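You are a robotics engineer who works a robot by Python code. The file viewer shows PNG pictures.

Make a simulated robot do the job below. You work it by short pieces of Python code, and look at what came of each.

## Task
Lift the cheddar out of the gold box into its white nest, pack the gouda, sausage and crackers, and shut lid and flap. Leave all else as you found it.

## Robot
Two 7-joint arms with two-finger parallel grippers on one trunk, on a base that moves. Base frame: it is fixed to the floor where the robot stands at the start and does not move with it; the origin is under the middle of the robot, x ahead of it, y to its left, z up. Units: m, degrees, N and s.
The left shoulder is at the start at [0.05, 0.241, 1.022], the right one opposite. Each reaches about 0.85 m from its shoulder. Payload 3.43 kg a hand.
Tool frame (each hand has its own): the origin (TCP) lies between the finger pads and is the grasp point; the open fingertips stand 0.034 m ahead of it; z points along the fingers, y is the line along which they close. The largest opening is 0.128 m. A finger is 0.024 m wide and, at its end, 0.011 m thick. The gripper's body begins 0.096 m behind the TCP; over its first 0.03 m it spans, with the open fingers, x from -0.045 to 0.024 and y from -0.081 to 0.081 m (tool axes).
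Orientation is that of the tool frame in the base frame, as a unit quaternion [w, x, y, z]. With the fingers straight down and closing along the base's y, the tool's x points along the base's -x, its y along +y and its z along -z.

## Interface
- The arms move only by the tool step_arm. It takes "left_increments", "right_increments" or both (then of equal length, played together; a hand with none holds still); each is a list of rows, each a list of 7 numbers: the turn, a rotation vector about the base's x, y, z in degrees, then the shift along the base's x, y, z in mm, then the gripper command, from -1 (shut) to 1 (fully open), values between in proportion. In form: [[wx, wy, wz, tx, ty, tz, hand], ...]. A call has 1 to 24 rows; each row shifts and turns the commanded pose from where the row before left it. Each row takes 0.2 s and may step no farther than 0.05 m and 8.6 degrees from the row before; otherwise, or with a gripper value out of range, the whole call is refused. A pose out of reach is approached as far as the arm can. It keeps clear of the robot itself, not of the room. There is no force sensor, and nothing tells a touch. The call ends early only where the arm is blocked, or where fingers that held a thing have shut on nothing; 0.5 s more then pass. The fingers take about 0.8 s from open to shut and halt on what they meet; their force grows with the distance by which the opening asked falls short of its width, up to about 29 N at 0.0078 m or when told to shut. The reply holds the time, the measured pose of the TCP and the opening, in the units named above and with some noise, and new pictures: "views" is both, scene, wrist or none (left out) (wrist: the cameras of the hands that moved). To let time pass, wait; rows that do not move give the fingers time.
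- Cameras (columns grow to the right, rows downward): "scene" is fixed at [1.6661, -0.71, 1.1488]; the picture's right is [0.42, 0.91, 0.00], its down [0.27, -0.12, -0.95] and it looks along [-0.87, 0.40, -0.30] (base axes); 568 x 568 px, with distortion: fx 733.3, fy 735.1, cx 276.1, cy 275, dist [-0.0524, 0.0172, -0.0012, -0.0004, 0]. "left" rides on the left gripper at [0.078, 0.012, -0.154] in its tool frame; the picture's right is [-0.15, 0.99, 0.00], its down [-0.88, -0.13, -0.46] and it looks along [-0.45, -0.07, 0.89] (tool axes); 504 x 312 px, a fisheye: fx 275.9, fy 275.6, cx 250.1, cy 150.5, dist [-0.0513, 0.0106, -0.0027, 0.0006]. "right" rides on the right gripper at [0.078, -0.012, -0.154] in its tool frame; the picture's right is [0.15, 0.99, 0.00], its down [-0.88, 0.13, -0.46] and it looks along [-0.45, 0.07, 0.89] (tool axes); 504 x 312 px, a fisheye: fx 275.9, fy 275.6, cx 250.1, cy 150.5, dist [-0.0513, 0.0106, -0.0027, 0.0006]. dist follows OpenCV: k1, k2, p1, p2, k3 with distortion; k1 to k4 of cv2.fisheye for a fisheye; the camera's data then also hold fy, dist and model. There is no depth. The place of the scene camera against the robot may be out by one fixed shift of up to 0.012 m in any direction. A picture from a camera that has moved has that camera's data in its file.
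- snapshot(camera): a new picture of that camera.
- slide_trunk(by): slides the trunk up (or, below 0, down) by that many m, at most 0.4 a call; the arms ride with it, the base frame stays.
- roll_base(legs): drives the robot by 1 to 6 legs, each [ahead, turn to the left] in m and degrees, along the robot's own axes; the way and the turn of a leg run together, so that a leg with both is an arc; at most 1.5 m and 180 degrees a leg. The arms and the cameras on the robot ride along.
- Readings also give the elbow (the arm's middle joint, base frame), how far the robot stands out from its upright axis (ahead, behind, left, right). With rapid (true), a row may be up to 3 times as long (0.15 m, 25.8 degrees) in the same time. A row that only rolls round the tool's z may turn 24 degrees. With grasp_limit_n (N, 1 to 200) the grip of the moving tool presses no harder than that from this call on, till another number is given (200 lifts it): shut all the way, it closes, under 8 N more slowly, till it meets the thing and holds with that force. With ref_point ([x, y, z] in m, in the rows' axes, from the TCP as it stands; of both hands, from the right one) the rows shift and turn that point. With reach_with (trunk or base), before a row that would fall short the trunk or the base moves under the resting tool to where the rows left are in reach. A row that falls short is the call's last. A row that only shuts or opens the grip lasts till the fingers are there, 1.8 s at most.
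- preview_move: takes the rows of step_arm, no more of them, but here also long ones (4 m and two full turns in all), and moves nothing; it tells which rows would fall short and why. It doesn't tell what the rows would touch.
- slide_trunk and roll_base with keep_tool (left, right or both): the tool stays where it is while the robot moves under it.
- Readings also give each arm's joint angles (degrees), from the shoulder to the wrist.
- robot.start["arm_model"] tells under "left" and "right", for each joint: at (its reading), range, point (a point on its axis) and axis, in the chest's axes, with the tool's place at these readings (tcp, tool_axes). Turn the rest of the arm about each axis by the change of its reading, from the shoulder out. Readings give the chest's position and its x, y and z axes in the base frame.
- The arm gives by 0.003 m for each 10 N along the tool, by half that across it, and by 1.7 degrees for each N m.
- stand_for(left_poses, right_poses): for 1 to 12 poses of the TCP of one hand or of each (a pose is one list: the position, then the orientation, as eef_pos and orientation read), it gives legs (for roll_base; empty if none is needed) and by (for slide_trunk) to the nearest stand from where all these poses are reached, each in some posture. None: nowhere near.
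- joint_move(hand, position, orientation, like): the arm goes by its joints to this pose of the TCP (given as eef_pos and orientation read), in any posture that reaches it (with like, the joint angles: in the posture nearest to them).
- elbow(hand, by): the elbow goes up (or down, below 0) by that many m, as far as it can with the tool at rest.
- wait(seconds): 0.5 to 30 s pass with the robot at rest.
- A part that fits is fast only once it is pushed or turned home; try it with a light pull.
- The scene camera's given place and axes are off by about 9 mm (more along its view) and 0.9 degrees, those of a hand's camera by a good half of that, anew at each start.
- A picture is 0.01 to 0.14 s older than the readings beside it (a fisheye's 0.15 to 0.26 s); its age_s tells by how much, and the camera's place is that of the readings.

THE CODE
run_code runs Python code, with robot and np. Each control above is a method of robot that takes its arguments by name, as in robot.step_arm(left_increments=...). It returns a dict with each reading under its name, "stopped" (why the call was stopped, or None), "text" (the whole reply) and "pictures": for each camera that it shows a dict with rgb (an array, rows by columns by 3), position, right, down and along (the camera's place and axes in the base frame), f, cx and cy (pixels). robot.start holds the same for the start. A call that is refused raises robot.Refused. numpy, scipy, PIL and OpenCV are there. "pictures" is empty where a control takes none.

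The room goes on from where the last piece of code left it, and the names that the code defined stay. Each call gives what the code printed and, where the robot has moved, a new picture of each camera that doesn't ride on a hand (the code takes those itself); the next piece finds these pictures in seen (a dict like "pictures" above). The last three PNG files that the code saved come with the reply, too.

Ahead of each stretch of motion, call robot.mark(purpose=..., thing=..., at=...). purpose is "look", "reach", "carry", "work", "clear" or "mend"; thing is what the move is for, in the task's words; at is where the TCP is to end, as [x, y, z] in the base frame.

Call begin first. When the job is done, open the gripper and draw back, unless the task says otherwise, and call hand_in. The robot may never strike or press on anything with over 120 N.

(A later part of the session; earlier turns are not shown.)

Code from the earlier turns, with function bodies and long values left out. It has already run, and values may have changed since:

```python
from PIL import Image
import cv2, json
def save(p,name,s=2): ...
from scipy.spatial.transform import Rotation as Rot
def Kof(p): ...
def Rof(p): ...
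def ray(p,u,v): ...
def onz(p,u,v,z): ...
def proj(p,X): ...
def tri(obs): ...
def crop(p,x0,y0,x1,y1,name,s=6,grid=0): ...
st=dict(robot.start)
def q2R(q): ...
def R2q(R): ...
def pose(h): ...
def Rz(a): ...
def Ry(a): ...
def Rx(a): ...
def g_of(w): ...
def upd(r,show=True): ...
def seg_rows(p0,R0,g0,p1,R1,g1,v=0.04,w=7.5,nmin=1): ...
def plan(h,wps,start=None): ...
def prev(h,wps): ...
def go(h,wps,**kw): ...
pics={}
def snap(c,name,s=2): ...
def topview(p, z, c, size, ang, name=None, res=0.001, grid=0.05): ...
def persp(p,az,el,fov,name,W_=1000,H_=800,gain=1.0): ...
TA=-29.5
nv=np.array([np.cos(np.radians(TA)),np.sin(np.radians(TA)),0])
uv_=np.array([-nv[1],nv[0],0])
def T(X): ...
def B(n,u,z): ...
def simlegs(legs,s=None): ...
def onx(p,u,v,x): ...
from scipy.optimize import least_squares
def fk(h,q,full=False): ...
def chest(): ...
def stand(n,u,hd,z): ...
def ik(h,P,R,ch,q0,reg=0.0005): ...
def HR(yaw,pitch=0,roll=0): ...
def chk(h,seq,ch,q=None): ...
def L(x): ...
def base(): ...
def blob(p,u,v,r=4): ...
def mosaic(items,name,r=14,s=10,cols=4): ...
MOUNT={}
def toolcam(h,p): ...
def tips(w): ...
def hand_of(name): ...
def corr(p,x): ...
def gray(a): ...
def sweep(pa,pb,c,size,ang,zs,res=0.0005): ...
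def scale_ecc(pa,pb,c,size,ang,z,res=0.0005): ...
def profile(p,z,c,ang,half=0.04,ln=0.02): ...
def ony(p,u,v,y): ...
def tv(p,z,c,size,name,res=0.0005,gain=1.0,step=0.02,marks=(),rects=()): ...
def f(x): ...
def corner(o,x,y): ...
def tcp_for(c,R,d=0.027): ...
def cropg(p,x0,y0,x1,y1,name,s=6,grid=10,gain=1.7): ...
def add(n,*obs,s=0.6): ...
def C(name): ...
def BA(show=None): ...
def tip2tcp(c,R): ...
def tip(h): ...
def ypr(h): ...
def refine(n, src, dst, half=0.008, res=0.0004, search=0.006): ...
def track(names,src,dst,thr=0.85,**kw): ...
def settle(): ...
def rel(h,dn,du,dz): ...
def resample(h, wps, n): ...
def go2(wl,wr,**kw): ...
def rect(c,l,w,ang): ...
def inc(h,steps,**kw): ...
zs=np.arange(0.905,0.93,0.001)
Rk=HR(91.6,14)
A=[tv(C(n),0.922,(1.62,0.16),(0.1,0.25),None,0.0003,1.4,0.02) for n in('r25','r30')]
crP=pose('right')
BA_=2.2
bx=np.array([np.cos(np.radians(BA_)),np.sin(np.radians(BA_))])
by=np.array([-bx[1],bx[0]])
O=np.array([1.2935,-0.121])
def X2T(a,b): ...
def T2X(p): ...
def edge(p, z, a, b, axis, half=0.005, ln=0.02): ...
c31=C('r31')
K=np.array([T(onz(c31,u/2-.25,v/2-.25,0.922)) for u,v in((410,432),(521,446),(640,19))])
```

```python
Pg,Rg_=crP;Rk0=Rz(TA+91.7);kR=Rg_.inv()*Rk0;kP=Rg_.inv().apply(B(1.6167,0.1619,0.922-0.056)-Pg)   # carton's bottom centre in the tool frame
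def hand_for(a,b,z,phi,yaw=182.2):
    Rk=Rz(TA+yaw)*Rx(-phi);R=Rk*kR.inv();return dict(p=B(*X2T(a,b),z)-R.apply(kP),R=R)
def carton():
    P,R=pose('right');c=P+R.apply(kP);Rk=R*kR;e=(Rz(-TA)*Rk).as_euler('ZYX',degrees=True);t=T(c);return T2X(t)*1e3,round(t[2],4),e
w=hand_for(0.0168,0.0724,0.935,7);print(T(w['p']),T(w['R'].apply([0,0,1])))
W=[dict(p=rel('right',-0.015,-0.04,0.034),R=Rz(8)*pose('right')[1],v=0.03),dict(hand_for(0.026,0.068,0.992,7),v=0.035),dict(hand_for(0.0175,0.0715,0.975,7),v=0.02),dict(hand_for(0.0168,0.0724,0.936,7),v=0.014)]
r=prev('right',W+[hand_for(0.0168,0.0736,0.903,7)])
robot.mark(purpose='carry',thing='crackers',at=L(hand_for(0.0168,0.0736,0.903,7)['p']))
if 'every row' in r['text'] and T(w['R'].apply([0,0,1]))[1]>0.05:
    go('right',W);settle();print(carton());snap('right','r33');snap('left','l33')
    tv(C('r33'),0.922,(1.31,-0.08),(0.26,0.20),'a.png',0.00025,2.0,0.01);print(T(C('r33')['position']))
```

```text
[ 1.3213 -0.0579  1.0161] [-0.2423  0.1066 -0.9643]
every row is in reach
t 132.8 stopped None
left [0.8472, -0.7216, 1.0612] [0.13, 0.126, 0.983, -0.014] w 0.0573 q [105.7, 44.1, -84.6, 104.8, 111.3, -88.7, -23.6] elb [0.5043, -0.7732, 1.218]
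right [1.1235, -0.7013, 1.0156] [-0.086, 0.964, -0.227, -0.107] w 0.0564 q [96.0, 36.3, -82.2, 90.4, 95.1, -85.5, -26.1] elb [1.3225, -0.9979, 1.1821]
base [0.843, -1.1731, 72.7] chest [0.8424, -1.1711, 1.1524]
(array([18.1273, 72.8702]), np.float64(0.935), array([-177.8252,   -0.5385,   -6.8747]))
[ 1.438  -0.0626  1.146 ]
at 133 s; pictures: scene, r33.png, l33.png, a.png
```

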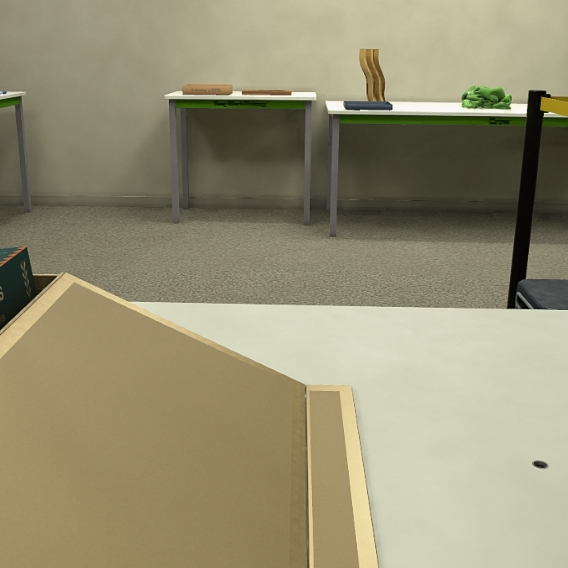

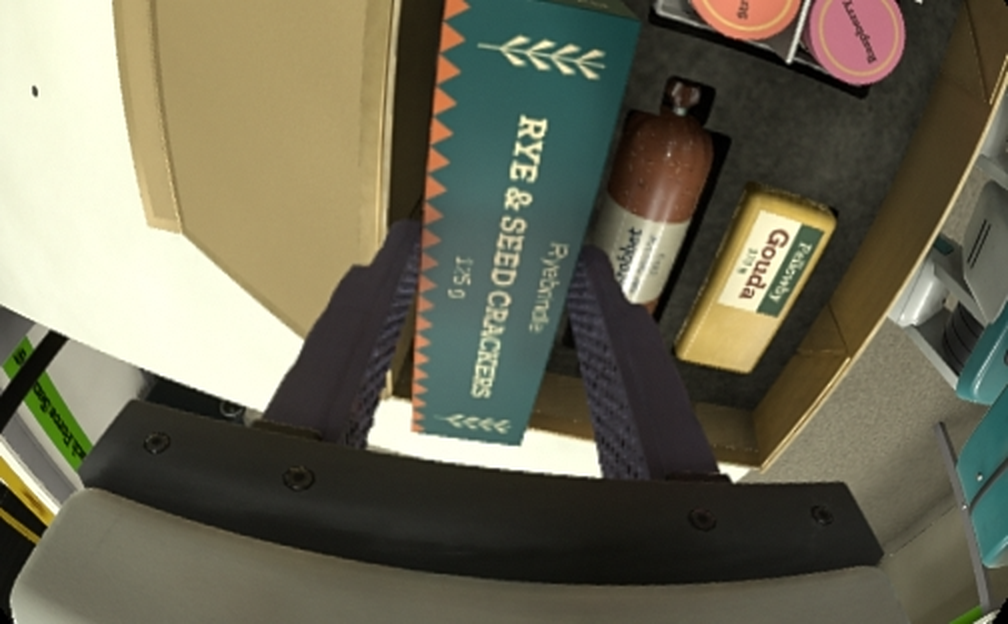

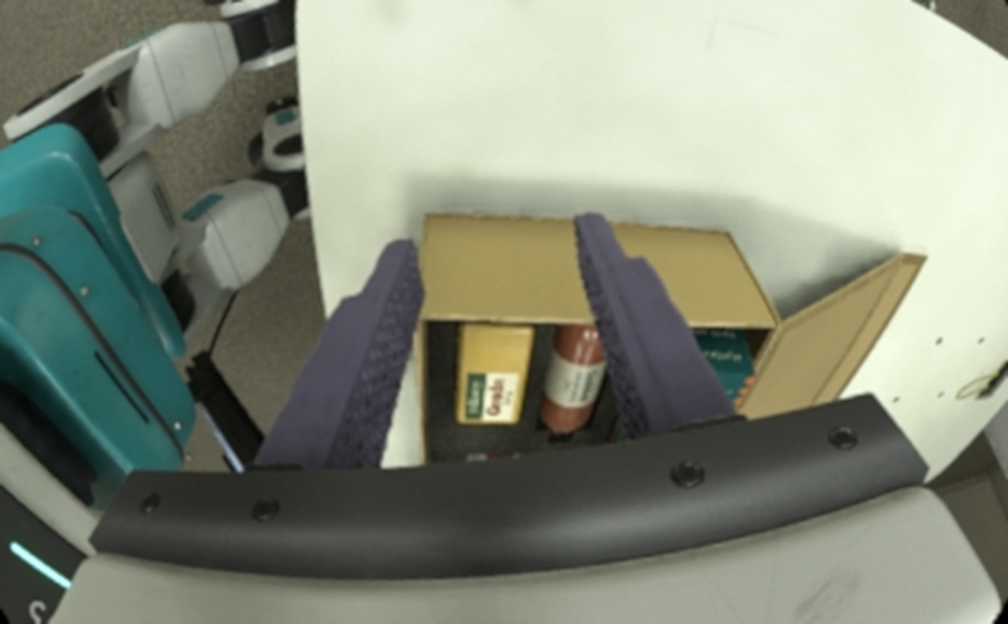

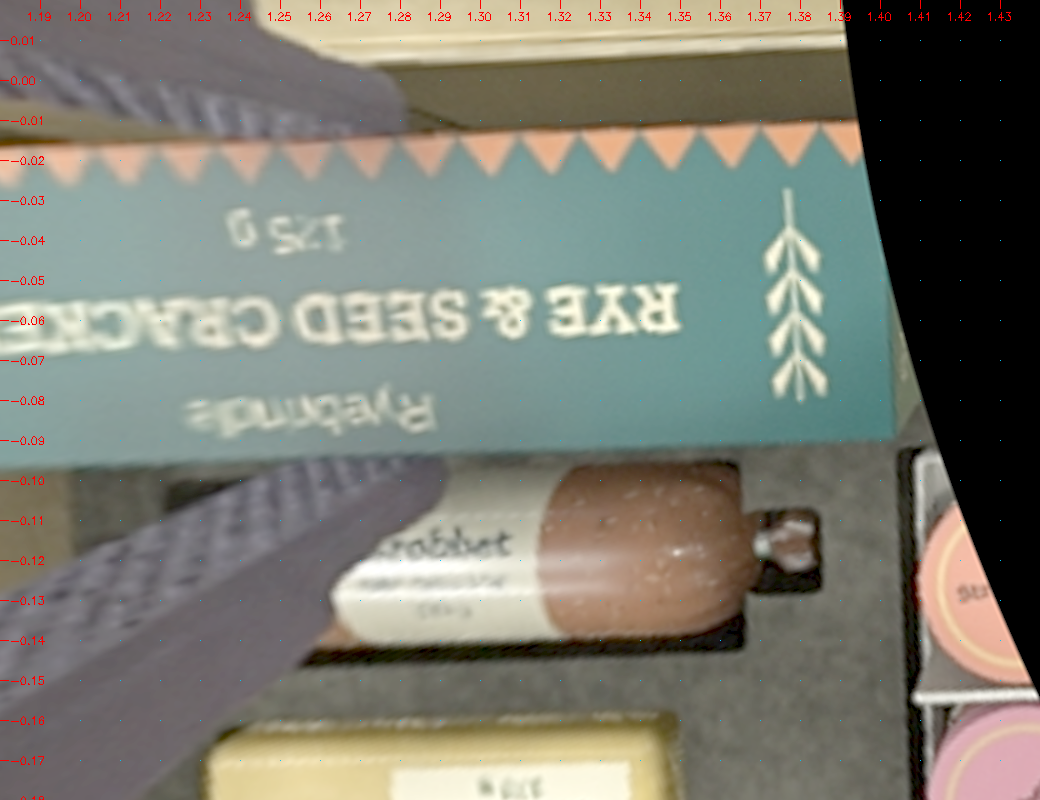

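```python
def ref(n):
    p=C(n);z=0.922
    print(n,'R',edge(p,z,0.072,-0.019,0,0.004,0.006),'notch',edge(p,z,0.091,0.0,0,0.002,0.012),'front',edge(p,z,0.064,-0.024,1,0.003,0.01),edge(p,z,0.0,-0.025,1,0.002,0.02),'back',edge(p,z,0.068,0.024,1,0.003,0.005),'L',edge(p,z,-0.073,0.018,0,0.004,0.006))
for n in('r29','r33','r13','r12'): ref(n)
# carton's top corners as this picture shows them
P,R=pose('right');Rk=R*kR;top=P+R.apply(kP)+Rk.apply([0,0,0.056]);nrm=Rk.apply([0,0,1])
def onplane(p,u,v,P0,nrm): o,d=ray(p,u,v);return o+d*((P0-o)@nrm)/(d@nrm)
Q=[onplane(C('r33'),u,v,top,nrm)-0.056*nrm for u,v in((205.2,215.4),(259.8,222.3),(320,9.8))];print([(T2X(T(q))*1e3,round(q[2],4)) for q in Q],T2X(T((Q[0]+Q[2])/2))*1e3)
```

```text
r29 R (71.9, 24.5) notch (91.6, 27.5) front (-25.1, -25.3) (-23.6, -8.5) back (23.5, 21.0) L (-74.2, -8.3)
r33 R (72.6, 24.3) notch (92.1, 30.4) front (-24.8, -23.3) (-24.8, -20.6) back (23.8, 16.0) L (-72.3, -6.2)
r13 R (72.9, 12.0) notch (92.3, 17.9) front (-26.0, -11.2) (-26.0, -1.4) back (22.9, 22.4) L (-70.0, -1.3)
r12 R (72.3, 7.7) notch (92.0, 29.6) front (-25.9, -10.8) (-23.9, -3.5) back (22.5, 25.4) L (-73.5, 0.5)
[(array([-82.4415,  97.1672]), np.float64(0.9388)), (array([-82.7096,  42.5961]), np.float64(0.9323)), (array([121.188 ,  41.4171]), np.float64(0.9302))] [19.3732 69.2922]
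at 133 s; pictures: none, as the robot has not moved
```

```python
for n,(P_,R_) in(('r31',crP),('r33',pose('right'))):
    print(n,R_.inv().apply(np.array(pics[n]['position'])-P_),(Rot.from_matrix(R_.inv().as_matrix()@Rof(pics[n]))*Rot.from_matrix(MOUNT['right'][1]).inv()).as_rotvec(degrees=True))
print(kP,kR.as_matrix())
print('tip',T2X(tip('right'))*1e3,tip('right')[2],'top',T2X(T(top))*1e3,top[2])
Qt=[onplane(C('r33'),u,v,top,nrm) for u,v in((205.2,215.4),(259.8,222.3),(320,9.8))];print([R.inv().apply(q-P) for q in Qt])
print([crP[1].inv().apply(onz(C('r31'),u,v,0.922)-crP[0]) for u,v in((205.2,215.4),(259.8,222.3),(320,9.8))])
c,CR=chest();Pf,Rf=fk('right',st['right_joint angles']);print('fk-read',T(c+CR@Pf-P))
mosaic([(pics[n],u,v) for n in('r31','r33') for u,v in((205.2,215.4),(259.8,222.3),(320,9.8),(222,3))],'a.png')
```

```text
r31 [ 0.0772 -0.0123 -0.1551] [-0.024   0.0153  0.0208]
r33 [ 0.0772 -0.0086 -0.1544] [0.0039 0.1249 0.0704]
[ 0.0065 -0.0007  0.0826] [[-0.9713 -0.0001 -0.238 ]
 [-0.0007  1.      0.0024]
 [ 0.238   0.0025 -0.9713]]
tip [23.8464 66.4983] 0.9832818830213971 top [18.6469 66.1669] 0.9905658241815911
[array([-0.1046, -0.025 ,  0.0521]), array([-0.1047,  0.0299,  0.0523]), array([0.0933, 0.0312, 0.0038])]
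[array([-0.1062, -0.0286,  0.0525]), array([-0.1063,  0.0268,  0.0527]), array([0.0931, 0.0278, 0.0038])]
fk-read [ 0.0006 -0.0005  0.0003]
at 133 s; pictures: a.png
```

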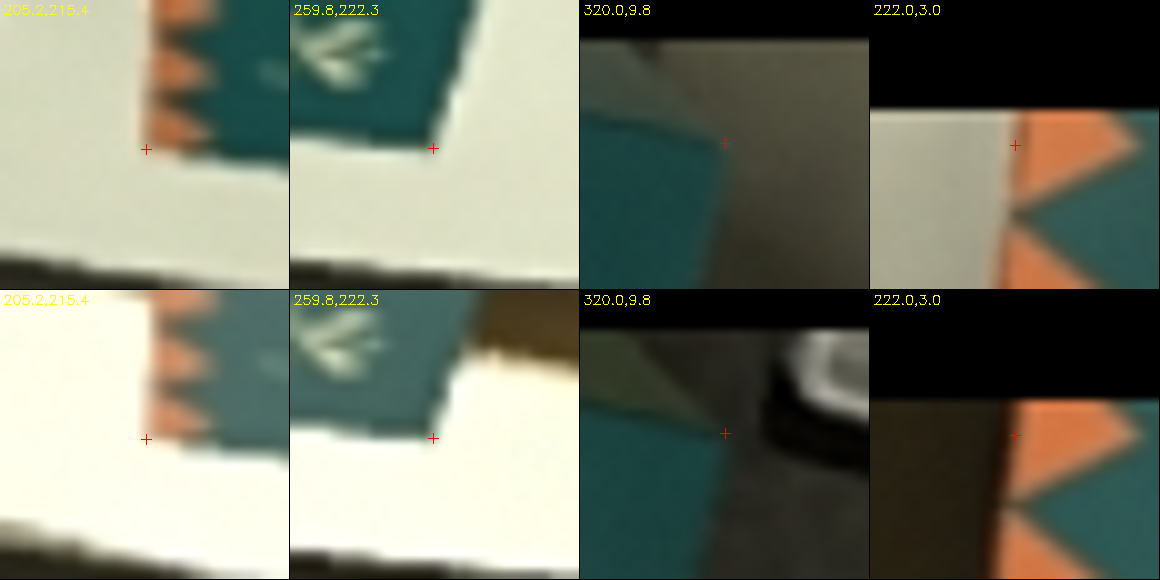

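```python
c31=C('r31');Rc31=Rot.from_matrix(Rof(c31));Kc=np.array([onz(c31,u,v,0.922) for u,v in((205.2,215.4),(259.8,222.3),(320,9.8))]);dd=T(Kc[1]-Kc[2]);yk=np.degrees(np.arctan2(dd[1],dd[0]));d2=T(Kc[0]-onz(c31,221.3,3,0.922));yk2=np.degrees(np.arctan2(d2[1],d2[0]));print(yk,yk2,np.linalg.norm(dd),np.linalg.norm(Kc[0]-Kc[1]))
kRc=Rc31.inv()*Rz(TA+(yk+yk2)/2);kPc=Rc31.inv().apply((Kc[0]+Kc[2])/2-[0,0,0.056]-c31['position'])
def carton_cam(n):
    p=C(n);R=Rot.from_matrix(Rof(p));t=T(p['position']+R.apply(kPc));return T2X(t)*1e3,round(t[2],4),(Rz(-TA)*R*kRc).as_euler('ZYX',degrees=True)
print(carton_cam('r33'))
def incx(h,steps,**kw):
    return inc(h,[tuple(s[0]*bx+s[1]*by)+tuple(s[2:]) for s in steps],**kw)
ab,z,e=carton_cam('r33');da,db=17.3-ab[0],73.2-ab[1];print(da,db)
r=incx('right',[(da*.6,db*.6,-2),(da*.4,db*.4,-4)]);settle();snap('right','r34');print(carton(),carton_cam('r34'));ref('r34')
```

```text
91.47274510160047 91.62443665218522 0.20539771534027254 0.055350446471139604
(array([18.6223, 69.3921]), np.float64(0.9336), array([-178.0428,   -0.4543,   -6.8883]))
-1.3223105623008777 3.807854702343917
(array([16.1351, 74.7679]), np.float64(0.93), array([-177.8252,   -0.5385,   -6.8747])) (array([15.8377, 74.6767]), np.float64(0.9293), array([-178.0826,   -0.4665,   -6.9119]))
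r34 R (71.5, 23.9) notch (91.3, 29.1) front (-24.1, -20.8) (-24.0, -18.4) back (24.7, 15.3) L (-72.7, -3.5)
at 135 s; pictures: scene, r34.png
```

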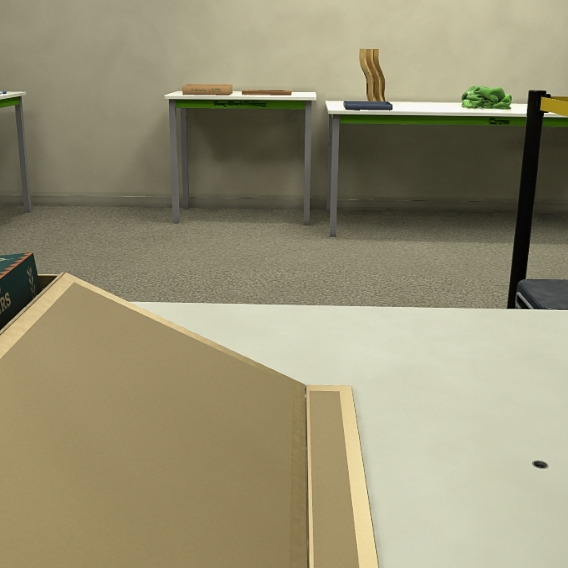

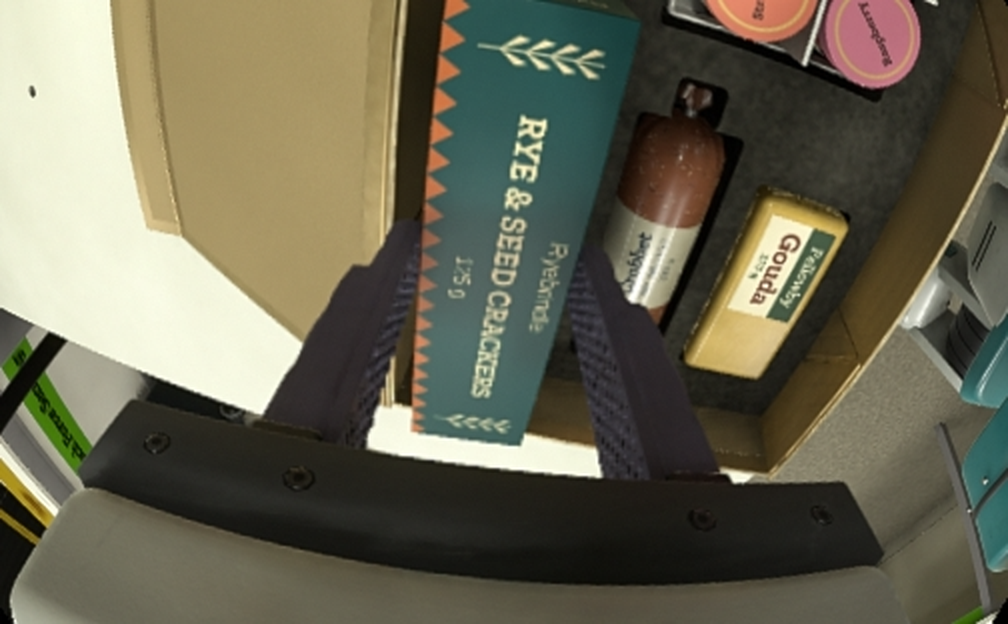

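```python
z0=carton()[1]
r=incx('right',[(0.3,-0.4,-4),(0,0,-4),(0,0,-4),(0,0,-3)]);settle();snap('right','r35');print(r['stopped'],carton(),carton_cam('r35'),st['right_grip_width']);ref('r35')
```

```text
None (array([16.7542, 75.3125]), np.float64(0.9145), array([-177.8252,   -0.5385,   -6.8747])) (array([17.2175, 74.1849]), np.float64(0.9141), array([-178.0979,   -0.47  ,   -6.8503])) 0.0564
r35 R (72.2, 23.7) notch (91.9, 28.8) front (-24.9, -21.5) (-24.8, -19.2) back (24.1, 15.6) L (-74.1, -6.3)
at 136 s; pictures: scene, r35.png
```

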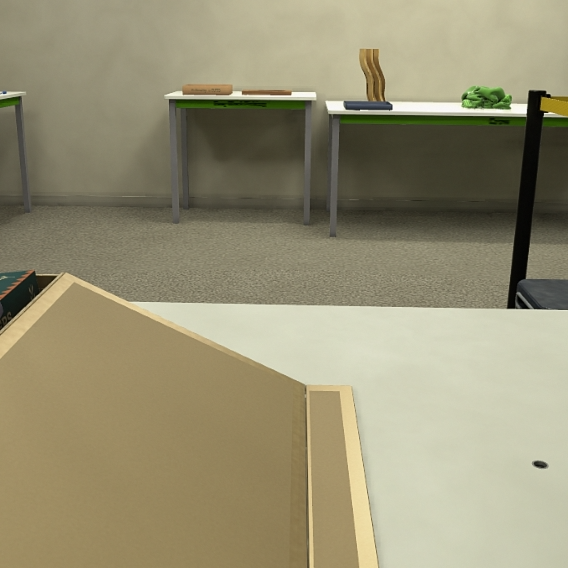

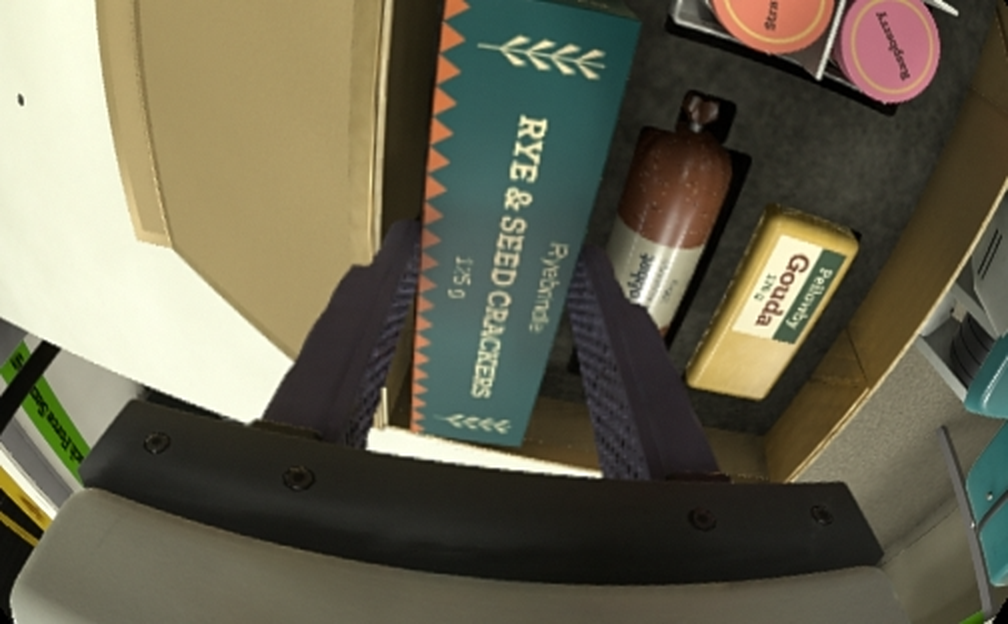

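```python
r=incx('right',[(0,0,-4),(0,0,-4),(0,0,-3)]);print(r['stopped'],carton(),st['right_grip_width'])
robot.mark(purpose='clear',thing='crackers',at=L(rel('right',0.02,-0.01,0.06)))
r=incx('right',[(0,-0.8,0,g_of(0.0605)),(0,0,0)]);print(r['stopped'],st['right_grip_width'])
r=incx('right',[(0,-1.5,12),(0,-1.5,14),(10,-3,17),(10,-3,17)]);settle();snap('right','r36');snap('left','l36');print(tip('right'));ref('r36')
```

```text
None (array([17.4258, 76.7954]), np.float64(0.9037), array([-177.599 ,   -0.4341,   -7.0398])) 0.0563
None 0.06
[ 1.3346 -0.0611  1.0128]
r36 R (72.2, 17.0) notch (92.0, 22.7) front (-23.8, -18.4) (-23.9, -13.6) back (24.8, 17.7) L (-72.9, -9.0)
at 140 s; pictures: scene, r36.png, l36.png
```

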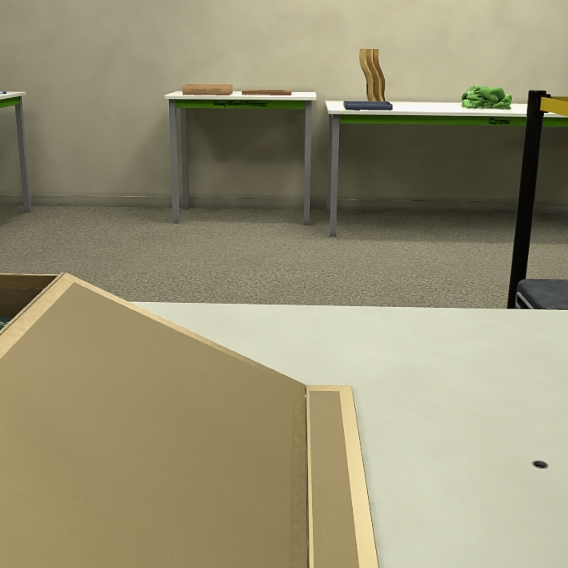

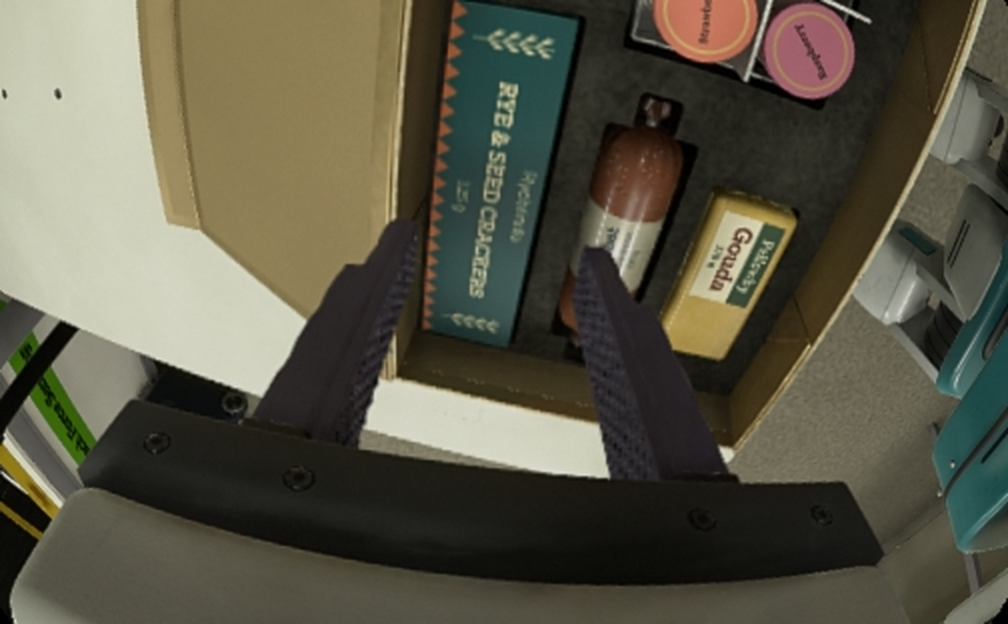

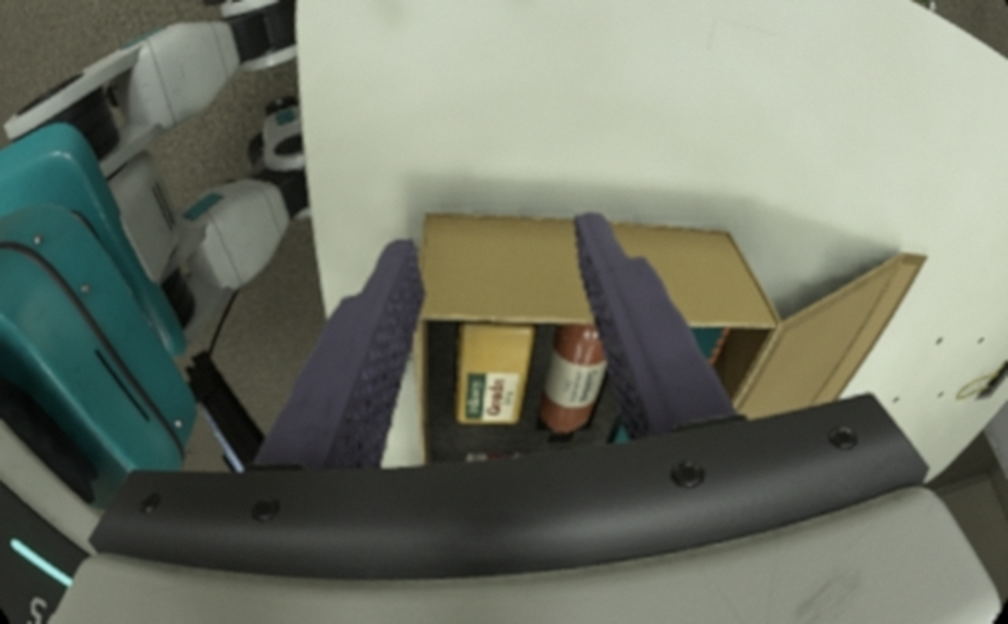

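```python
c36=C('r36');res=0.0005
tex=topview(c31,0.922,(Kc[0]+Kc[2])/2,(0.052,0.19),TA+(yk+yk2)/2,res=res);Hh,Ww=tex.shape[:2];jj,ii=np.meshgrid(np.arange(Ww),np.arange(Hh));loc=np.c_[(Hh/2-ii).ravel()*res,(Ww/2-jj).ravel()*res,np.zeros(Hh*Ww)]
def nz(a,s): a=cv2.GaussianBlur(a,(0,0),s)-cv2.GaussianBlur(a,(0,0),15);return a/a.std()
def fitk(x,s):
    P=B(*X2T(x[0],x[1]),x[2])+(Rz(TA+182.2+x[3]*100)*Ry(x[4]*100)*Rx(x[5]*100)).apply(loc);uv=proj(c36,P)
    from scipy.ndimage import map_coordinates
    g=map_coordinates(gray(c36['rgb']).astype(float),[uv[:,1],uv[:,0]],order=1,mode='nearest').reshape(Hh,Ww);return (nz(g,s)-nz(gray(tex).astype(float),s)).ravel()
x=np.array([0.017,0.074,0.933,0,0,0])
for s in(5,2): x=least_squares(fitk,x,args=(s,),x_scale=0.001).x
print('carton top',x[:3]*1e3,'yaw,pitch,roll',x[3:]*100)
for nm,o in dict(lidR=[('r17',356.5,174),('r14',358.5,171),('r15',372.5,193.5),('r25',95,151.5),('r9',299,50.5)],flapR=[('r17',345,193.5),('r14',346,191),('r15',356,214),('r25',74.5,148),('r9',299,56)],flapL=[('r17',480,203.5),('r36',82,111),('r29',41,143),('r32',460,172),('l36',463.5,128)],lidL=[('r17',487,189.5),('r36',100.5,114),('r29',57,145.5),('r32',468,158),('l36',450,126.5)],hingeR=[('r17',467,63),('r14',469,51.5),('r9',297.5,3),('r8',357,83.5)],hingeL=[('r36',194.5,189.5),('l36',389,161),('r9',455,21.5),('r26',128,199)],FL=[('r36',366.5,224.5),('l36',212.3,159),('l23',167.5,10),('r29',350,232)],FR=[('r8',345.3,11.5),('r3',228.5,116.5)]).items():
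    X,e=tri([(C(a),u,v) for a,u,v in o]);print(nm,T(X),T2X(T(X))*1e3,e)
```

```text
carton top [ 18.4822  76.3043 930.6394] yaw,pitch,roll [ 0.15    0.3776 -0.8412]
lidR [1.5304 0.216  0.8674] [249.6868 327.7001] [0.0037, 0.0012, 0.0026, 0.0054, 0.0107]
flapR [1.5274 0.2604 0.8589] [248.4057 372.138 ] [0.0023, 0.0009, 0.0016, 0.0017, 0.0003]
flapL [1.1774 0.2441 0.8644] [-101.9641  369.2827] [0.0008, 0.0021, 0.0016, 0.0016, 0.0008]
lidL [1.1802 0.2059 0.8599] [-100.7132  330.9923] [0.0047, 0.0025, 0.0033, 0.003, 0.0029]
hingeR [1.5371 0.0059 0.9634] [248.2852 117.4189] [0.0015, 0.0004, 0.0004, 0.0012]
hingeL [ 1.1867 -0.0106  0.9644] [-102.495   114.3828] [0.0011, 0.0004, 0.0011, 0.0019]
FL [ 1.1974 -0.2419  0.9659] [-100.6277 -117.1721] [0.0036, 0.0051, 0.0029, 0.008]
FR [ 1.5433 -0.2301  0.96  ] [ 245.4225 -118.6217] [0.005, 0.005]
at 140 s; pictures: none, as the robot has not moved
```

```python
ea=B(*bx,0);eb=B(*by,0);ez=np.array([0,0,1.])
def XB(a,b,z): return B(*X2T(a,b),z)
def BX(P): t=T(P);return np.r_[T2X(t),t[2]]
HB,HZ=0.115,0.9645
def er(th): return -np.cos(np.radians(th))*eb+np.sin(np.radians(th))*ez
def en(th): return np.sin(np.radians(th))*eb+np.cos(np.radians(th))*ez     # outward normal of the lid
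def fork(th,r,a,dl,ps,roll,w,off=0.001,back=0.0):
    z=-np.cos(np.radians(dl))*np.cos(np.radians(ps))*ea+np.cos(np.radians(dl))*np.sin(np.radians(ps))*eb-np.sin(np.radians(dl))*ez
    y=en(roll);y=y-(y@z)*z;y/=np.linalg.norm(y);x=np.cross(y,z);R=Rot.from_matrix(np.c_[x,y,z])
    tipc=XB(a,HB,HZ)+r*er(th)+off*en(th)-back*z
    return dict(p=tipc-0.034*z,R=R,g=g_of(w))
def boxpts(x0,x1,y0,y1,z0,z1,n=4): return np.array(np.meshgrid(np.linspace(x0,x1,n),np.linspace(y0,y1,n),np.linspace(z0,z1,2*n))).reshape(3,-1).T
def handpts(w):
    return dict(f1=np.r_[boxpts(-.012,.012,w/2,w/2+.012,0,.034),boxpts(-.013,.013,w/2,w/2+.017,-.096,0)],f2=np.r_[boxpts(-.012,.012,-w/2-.012,-w/2,0,.034),boxpts(-.013,.013,-w/2-.017,-w/2,-.096,0)],body=boxpts(-.045,.035,-.085,.085,-.17,-.096),cam=boxpts(.04,.11,-.04,.02,-.2,-.135),wrist=boxpts(-.05,.05,-.05,.05,-.29,-.17))
def report(wp,th):
    w=(wp['g']+1)*0.064;out=[]
    for k,v in handpts(w).items():
        Pw=wp['p']+wp['R'].apply(v);Xb=np.array([BX(q) for q in Pw]);s=f'{k} zmin {Xb[:,2].min():.3f}'
        if k[0]=='f':
            m=Xb[:,0]<0.249
            if m.any(): d=(Pw[m]-XB(0,HB,HZ))@en(th);s+=f' lid[{d.min()*1e3:.0f},{d.max()*1e3:.0f}] in {1e3*(0.248-Xb[:,0].min()):.0f}'
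        out.append(s)
    return ' | '.join(out)
SEQ=[('pre',205.6,fork(205.6,0.115,0.218,27,22,185,0.040,back=0.065)),('in',205.6,fork(205.6,0.115,0.218,27,22,185,0.040)),
('185',185,fork(185,0.115,0.218,22,22,175,0.028)),('160',160,fork(160,0.115,0.218,14,20,157,0.024)),('135',135,fork(135,0.115,0.218,8,15,135,0.020)),('110',110,fork(110,0.115,0.218,6,9,110,0.018)),('90',90,fork(90,0.12,0.218,5,4,90,0.018)),('60',60,fork(60,0.14,0.22,3,0,60,0.018)),('30',30,fork(30,0.17,0.222,0,0,30,0.018)),('8',7,fork(7,0.19,0.228,0,0,7,0.018))]
ch=chest();q=np.array(st['right_joint angles']);q[6]=-100
for nm,th,wp in SEQ:
    q,e,eang,el=ik('right',wp['p'],wp['R'],ch,np.r_[85,q[1],-80,q[3:]],reg=0.0005);print(nm,np.round(q).astype(int),round(e,4),np.round(T(el),2),report(wp,th))
```

```text
pre [  60   57  -48   48  129  -76 -167] 0.0001 [ 1.75 -0.29  1.07] f1 zmin 0.914 | f2 zmin 0.960 | body zmin 0.924 | cam zmin 0.994 | wrist zmin 0.988
in [  66   53  -65   46  139  -67 -170] 0.0 [ 1.73 -0.27  1.07] f1 zmin 0.885 lid[10,34] in 27 | f2 zmin 0.931 lid[-49,-13] in 47 | body zmin 0.895 | cam zmin 0.964 | wrist zmin 0.958
185 [  52   38   -8   46   95  -84 -170] 0.0026 [ 1.68 -0.27  1.02] f1 zmin 0.928 lid[4,27] in 29 | f2 zmin 0.965 lid[-45,-10] in 44 | body zmin 0.920 | cam zmin 1.002 | wrist zmin 0.980
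160 [  45   36    5   64   90  -84 -170] 0.0201 [ 1.68 -0.28  0.99] f1 zmin 0.977 lid[3,24] in 29 | f2 zmin 1.009 lid[-42,-10] in 41 | body zmin 0.941 | cam zmin 1.041 | wrist zmin 0.989
135 [  39   37   11   81   90  -84 -170] 0.0413 [ 1.69 -0.3   0.97] f1 zmin 1.021 lid[2,22] in 28 | f2 zmin 1.044 lid[-34,-9] in 37 | body zmin 0.972 | cam zmin 1.083 | wrist zmin 1.003
110 [  32   44   11  100   90  -78 -170] 0.0632 [ 1.72 -0.33  0.97] f1 zmin 1.054 lid[5,22] in 29 | f2 zmin 1.064 lid[-31,-8] in 34 | body zmin 1.016 | cam zmin 1.121 | wrist zmin 1.030
90 [ 103   62 -124   56   14   86 -104] 0.0001 [ 1.76 -0.3   1.18] f1 zmin 1.073 lid[8,22] in 30 | f2 zmin 1.072 lid[-27,-8] in 33 | body zmin 1.050 | cam zmin 1.139 | wrist zmin 1.052
60 [  79   76  -85   72   -3   84 -126] 0.0 [ 1.8  -0.35  1.13] f1 zmin 1.080 lid[10,23] in 29 | f2 zmin 1.064 lid[-20,-7] in 28 | body zmin 1.012 | cam zmin 1.110 | wrist zmin 1.029
30 [  73   89  -91   90    3   80 -168] 0.0 [ 1.83 -0.42  1.14] f1 zmin 1.052 lid[10,22] in 26 | f2 zmin 1.021 lid[-20,-8] in 26 | body zmin 0.954 | cam zmin 1.036 | wrist zmin 0.982
8 [ 145  120 -145  103  -29   79 -170] 0.0237 [ 1.82 -0.52  1.02] f1 zmin 0.996 lid[10,22] in 20 | f2 zmin 0.961 lid[-20,-8] in 20 | body zmin 0.899 | cam zmin 0.954 | wrist zmin 0.933
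at 140 s; pictures: none, as the robot has not moved
```

```python
def fork(th,r,a,dl,ps,roll,w,off=0.001,back=0.0):
    z=-np.cos(np.radians(dl))*np.cos(np.radians(ps))*ea+np.cos(np.radians(dl))*np.sin(np.radians(ps))*eb-np.sin(np.radians(dl))*ez
    y=-en(roll);y=y-(y@z)*z;y/=np.linalg.norm(y);x=np.cross(y,z);R=Rot.from_matrix(np.c_[x,y,z])
    # the middle of the overlapping part of the fork lies in the lid's plane
    half=(0.248-a)/2/(-z@ea);tipc=XB((0.248+a)/2,HB,HZ)+r*er(th)+off*en(th)+(half-back)*z
    return dict(p=tipc-0.034*z,R=R,g=g_of(w))
KEYS=np.array([[205.6,0.11,0.218,27,22,205,0.038],[185,0.11,0.218,25,20,185,0.026],[160,0.11,0.218,24,19,160,0.025],[135,0.11,0.218,22,15,135,0.022],[110,0.11,0.218,21,10,110,0.020],[90,0.115,0.218,21,6,90,0.020],[60,0.135,0.22,22,3,60,0.022],[30,0.165,0.224,24,0,32,0.024],[6,0.185,0.228,26,0,14,0.026]])
SEQ=[('pre',205.6,fork(*KEYS[0],back=0.065))]+[(str(k[0]),k[0],fork(*k)) for k in KEYS]
q=np.array(st['right_joint angles'])
for nm,th,wp in SEQ:
    q,e,eang,el=ik('right',wp['p'],wp['R'],ch,np.r_[85,q[1],-80,q[3:]],reg=0.0005);print(nm,np.round(q).astype(int),round(e,4),np.round(T(el),2),report(wp,th))
from scipy.spatial.transform import Slerp
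P0,R0=pose('right');pre=SEQ[0][2];Rm=Slerp([0,1],Rot.concatenate([R0,pre['R']]))(0.75)
mid=dict(p=XB(0.275,0.17,1.02)-Rm.apply([0,0,0.034]),R=Rm,g=g_of(0.038));print(report(mid,205.6))
prev('right',[mid]+[s[2] for s in SEQ]);
```

```text
pre [ 67  59 -66  46 142 -73  27] 0.0 [ 1.75 -0.29  1.09] f1 zmin 0.948 | f2 zmin 0.908 | body zmin 0.911 | cam zmin 0.996 | wrist zmin 0.971
205.6 [ 71  53 -78  45 150 -65  24] 0.0 [ 1.73 -0.27  1.09] f1 zmin 0.919 lid[-42,-12] in 43 | f2 zmin 0.878 lid[15,36] in 32 | body zmin 0.881 | cam zmin 0.967 | wrist zmin 0.942
185.0 [ 76  50 -79  37 151 -72   5] 0.0 [ 1.71 -0.25  1.1 ] f1 zmin 0.957 lid[-38,-4] in 44 | f2 zmin 0.923 lid[6,31] in 30 | body zmin 0.921 | cam zmin 0.985 | wrist zmin 0.984
160.0 [ 80  52 -78  41 149 -73 -17] 0.0 [ 1.72 -0.26  1.12] f1 zmin 1.001 lid[-40,-2] in 44 | f2 zmin 0.969 lid[6,31] in 26 | body zmin 0.963 | cam zmin 0.992 | wrist zmin 1.018
135.0 [ 82  56 -76  46 149 -78 -42] 0.0 [ 1.74 -0.27  1.13] f1 zmin 1.034 lid[-38,-2] in 41 | f2 zmin 1.013 lid[6,29] in 27 | body zmin 1.008 | cam zmin 0.997 | wrist zmin 1.046
110.0 [ 83  61 -75  54 150 -81 -65] 0.0 [ 1.76 -0.29  1.13] f1 zmin 1.053 lid[-30,-4] in 39 | f2 zmin 1.045 lid[6,27] in 31 | body zmin 1.055 | cam zmin 1.013 | wrist zmin 1.077
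90.0 [ 84  66 -76  62 152 -82 -82] 0.0 [ 1.78 -0.31  1.14] f1 zmin 1.062 lid[-28,-7] in 36 | f2 zmin 1.063 lid[9,26] in 33 | body zmin 1.085 | cam zmin 1.031 | wrist zmin 1.098
60.0 [  83   78  -76   79  153  -80 -108] 0.0 [ 1.81 -0.36  1.14] f1 zmin 1.056 lid[-24,-7] in 31 | f2 zmin 1.071 lid[10,31] in 35 | body zmin 1.058 | cam zmin 1.041 | wrist zmin 1.090
30.0 [  83   90  -82   95  155  -77 -139] 0.0 [ 1.83 -0.42  1.15] f1 zmin 1.018 lid[-26,-6] in 23 | f2 zmin 1.045 lid[7,36] in 35 | body zmin 1.013 | cam zmin 1.039 | wrist zmin 1.062
6.0 [  79   97  -90  103  155  -71 -167] 0.0 [ 1.84 -0.46  1.15] f1 zmin 0.955 lid[-28,-7] in 16 | f2 zmin 0.988 lid[6,39] in 32 | body zmin 0.955 | cam zmin 1.010 | wrist zmin 1.014
f1 zmin 1.035 | f2 zmin 0.995 | body zmin 1.026 | cam zmin 1.085 | wrist zmin 1.097
every row is in reach
at 140 s; pictures: scene
```

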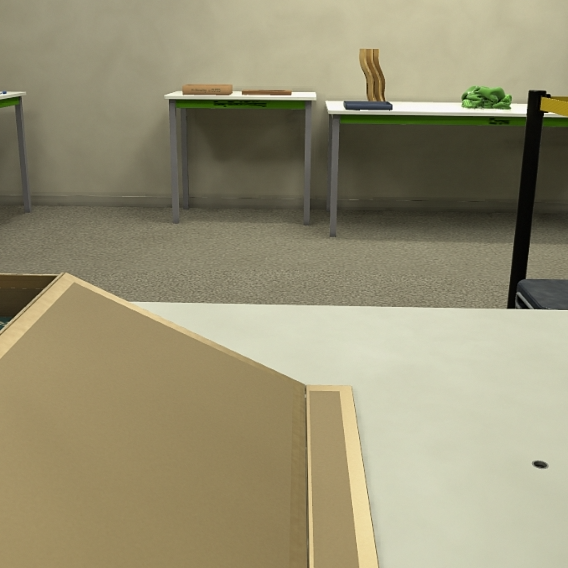

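```python
KEYS[0]=[205.6,0.10,0.218,37,22,203,0.040];KEYS[1]=[185,0.105,0.218,29,21,185,0.029]
pre=fork(*KEYS[0],back=0.07);ins=fork(*KEYS[0]);print(report(pre,205.6));print(report(ins,205.6));print(report(fork(*KEYS[1]),185))
Rm=Slerp([0,1],Rot.concatenate([R0,pre['R']]))(0.8);mid=dict(p=XB(0.275,0.17,1.015)-Rm.apply([0,0,0.034]),R=Rm,g=g_of(0.040))
def height(X):
    a,b=X[:,0],X[:,1];h=np.full(len(X),0.858);h[(a>0.27)&(a<0.48)]=0.874;h[(a>0.38)&(a<0.445)&(b>0.2)&(b<0.33)]=0.893
    m=(a>-0.105)&(a<0.252);h[m&(b>-0.122)&(b<0.12)]=0.97;k=m&(b>=0.12)&(b<0.375);h[k]=np.maximum(0.97-(b[k]-0.12)*0.48,0.864);return h
def clearance(h,wps):
    p,R=pose(h);out=[]
    for r in plan(h,wps):
        p=p+np.array(r[3:6])/1e3;R=Rot.from_rotvec(r[:3],degrees=True)*R;X=np.array([BX(q) for q in p+R.apply(np.vstack(list(handpts((r[6]+1)*.064).values())))]);out.append(round(float((X[:,2]-height(X)).min()),3))
    return out
W=[mid,dict(pre,v=0.025)];cl=clearance('right',W);print(cl)
r=prev('right',W+[fork(*k) for k in KEYS])
if min(cl)>0.012 and 'every row' in r['text']:
    robot.mark(purpose='reach',thing='lid',at=L(ins['p']))
    go('right',W);settle();snap('right','r37');print(BX(pose('right')[0]),BX(pre['p']))
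    p=C('r37');a=np.array(Image.fromarray(p['rgb']).resize((1008,624),Image.LANCZOS))
    for u,v in proj(p,[XB(0.248,HB,HZ)+r_*er(205.6) for r_ in np.arange(0,0.24,0.02)]): cv2.circle(a,(int(2*u+1),int(2*v+1)),2,(255,0,0),-1)
    Image.fromarray(a).save('r37.png')
```

```text
f1 zmin 0.961 | f2 zmin 0.923 | body zmin 0.952 | cam zmin 1.036 | wrist zmin 1.020
f1 zmin 0.919 lid[-50,-8] in 48 | f2 zmin 0.881 lid[14,39] in 30 | body zmin 0.910 | cam zmin 0.994 | wrist zmin 0.978
f1 zmin 0.957 lid[-40,-4] in 46 | f2 zmin 0.921 lid[7,33] in 29 | body zmin 0.931 | cam zmin 0.996 | wrist zmin 0.997
[0.037, 0.038, 0.035, 0.032, 0.029, 0.027, 0.026, 0.025, 0.025, 0.026, 0.027, 0.031, 0.068, 0.075, 0.091, 0.08, 0.069, 0.058, 0.046]
every row is in reach
t 144.4 stopped None
left [0.8469, -0.7217, 1.0611] [0.13, 0.126, 0.983, -0.014] w 0.0573 q [105.7, 44.1, -84.6, 104.8, 111.2, -88.7, -23.6] elb [0.5034, -0.7747, 1.2192]
right [1.4098, -0.7155, 0.9701] [-0.241, -0.13, 0.885, 0.376] w 0.0411 q [77.6, 61.2, -76.7, 53.7, 135.0, -70.5, 37.5] elb [1.3865, -1.1209, 1.1217]
base [0.843, -1.1731, 72.7] chest [0.841, -1.1725, 1.1535]
[0.2928 0.1814 0.97  ] [0.295  0.1797 0.9708]
at 145 s; pictures: scene, r37.png
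```

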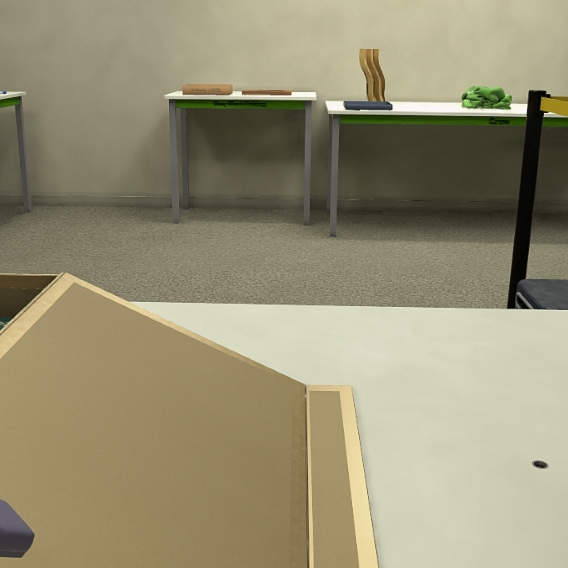

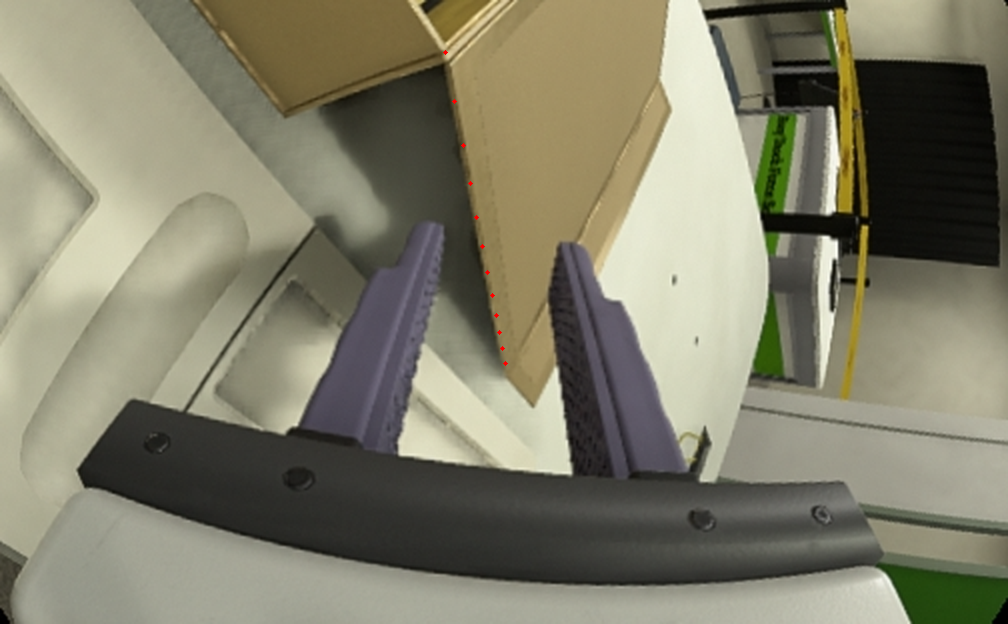

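```python
def key(th): return [th]+[float(np.interp(-th,-KEYS[:,0],KEYS[:,i])) for i in range(1,7)]
def arc(t0,t1,step=5):
    n=int(np.ceil(abs(t1-t0)/step));return [fork(*key(t)) for t in np.linspace(t0,t1,n+1)[1:]]
go('right',[dict(ins,v=0.018)]);snap('right','r38')
robot.mark(purpose='work',thing='lid',at=L(fork(*key(120))['p']))
go('right',arc(205.6,195,3)+arc(195,120));settle();snap('right','r39');snap('left','l39');print(BX(pose('right')[0]),BX(fork(*key(120))['p']))
```

```text
t 146.0 stopped None
left [0.8471, -0.7216, 1.0612] [0.13, 0.126, 0.983, -0.014] w 0.0573 q [105.7, 44.1, -84.6, 104.8, 111.2, -88.7, -23.6] elb [0.5034, -0.7747, 1.2192]
right [1.3747, -0.6761, 0.9282] [-0.234, -0.13, 0.885, 0.38] w 0.0411 q [73.5, 55.2, -76.4, 53.3, 133.6, -63.3, 37.6] elb [1.3759, -1.0933, 1.1026]
base [0.843, -1.1731, 72.7] chest [0.8411, -1.1725, 1.1535]
t 150.2 stopped None
left [0.8471, -0.7217, 1.0612] [0.13, 0.126, 0.983, -0.014] w 0.0573 q [105.7, 44.1, -84.6, 104.8, 111.3, -88.7, -23.6] elb [0.5034, -0.7747, 1.2192]
right [1.3654, -0.7067, 1.0665] [-0.071, 0.7, -0.442, -0.557] w 0.0214 q [74.6, 57.1, -58.6, 50.6, 138.5, -82.4, -52.6] elb [1.381, -1.1001, 1.1131]
base [0.843, -1.1731, 72.7] chest [0.8412, -1.1725, 1.1531]
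[0.2494 0.169  1.0663] [0.249  0.1675 1.0657]
at 151 s; pictures: scene, r38.png, r39.png, l39.png
```

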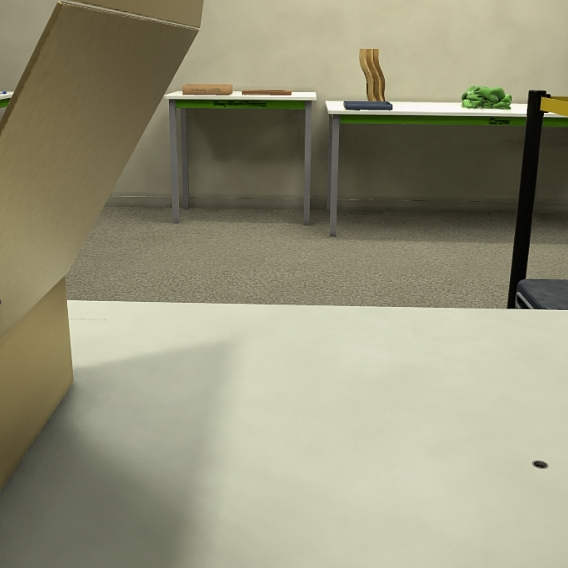

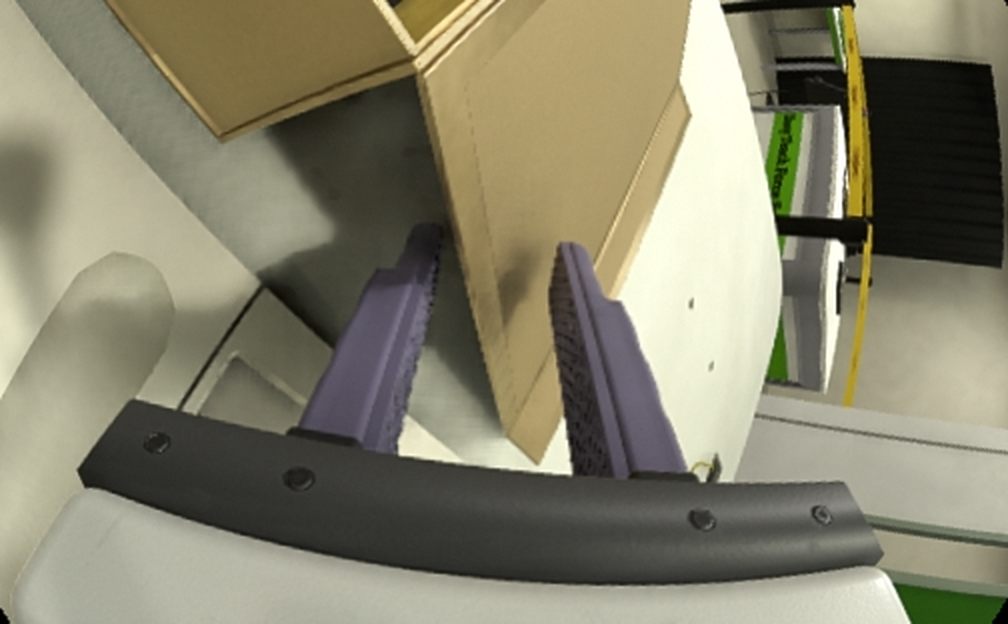

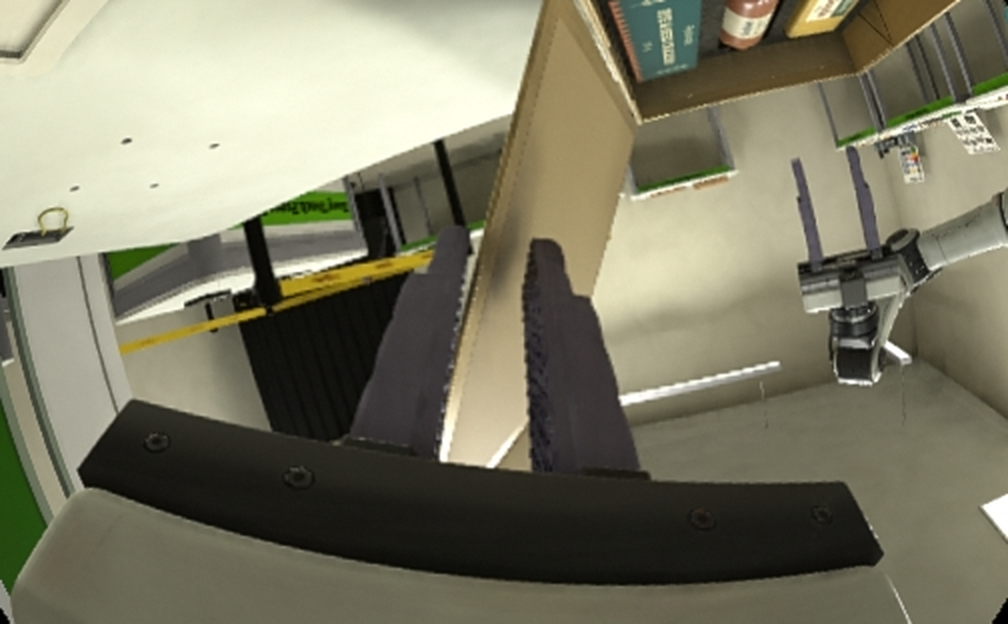

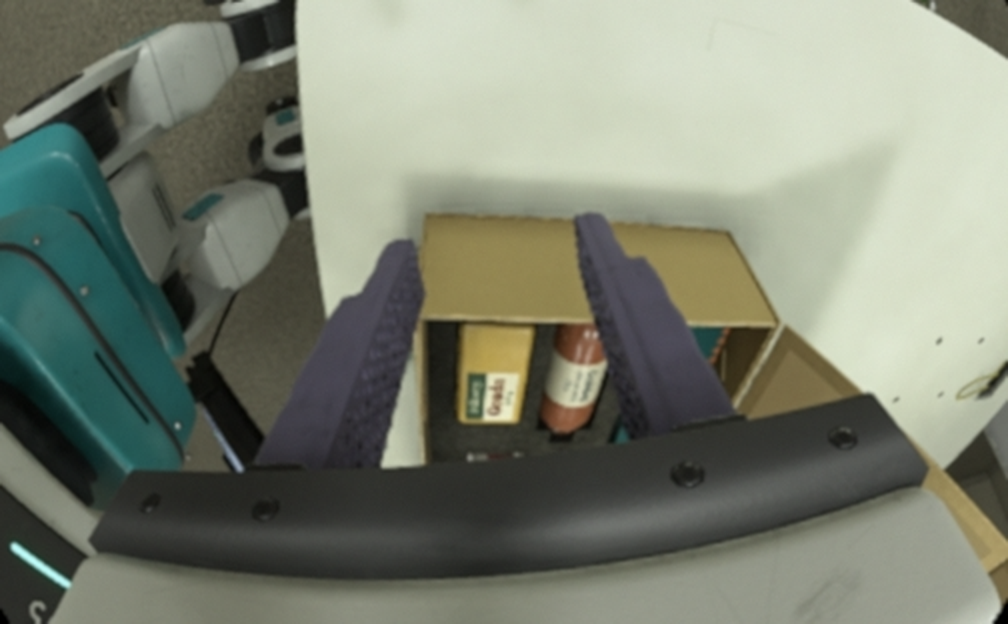

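```python
robot.mark(purpose='work',thing='lid',at=L(fork(*key(35))['p']))
go('right',arc(120,35,4.5));settle();snap('right','r40');snap('left','l40');print(BX(pose('right')[0]),BX(fork(*key(35))['p']),T(st['right_elbow']))
```

```text
t 154.8 stopped None
left [0.8471, -0.7217, 1.0613] [0.13, 0.126, 0.983, -0.014] w 0.0573 q [105.8, 44.0, -84.5, 104.7, 111.4, -88.9, -23.6] elb [0.5014, -0.7727, 1.2171]
right [1.2849, -0.8731, 1.0662] [-0.346, 0.822, 0.166, -0.421] w 0.0244 q [51.0, 87.9, -47.8, 93.3, 153.5, -77.5, -131.6] elb [1.388, -1.2627, 1.145]
base [0.843, -1.1732, 72.7] chest [0.841, -1.1723, 1.1515]
[ 0.2543 -0.0157  1.0665] [ 0.2545 -0.0157  1.0653] [ 1.8301 -0.4131  1.1453]
at 155 s; pictures: scene, r40.png, l40.png
```

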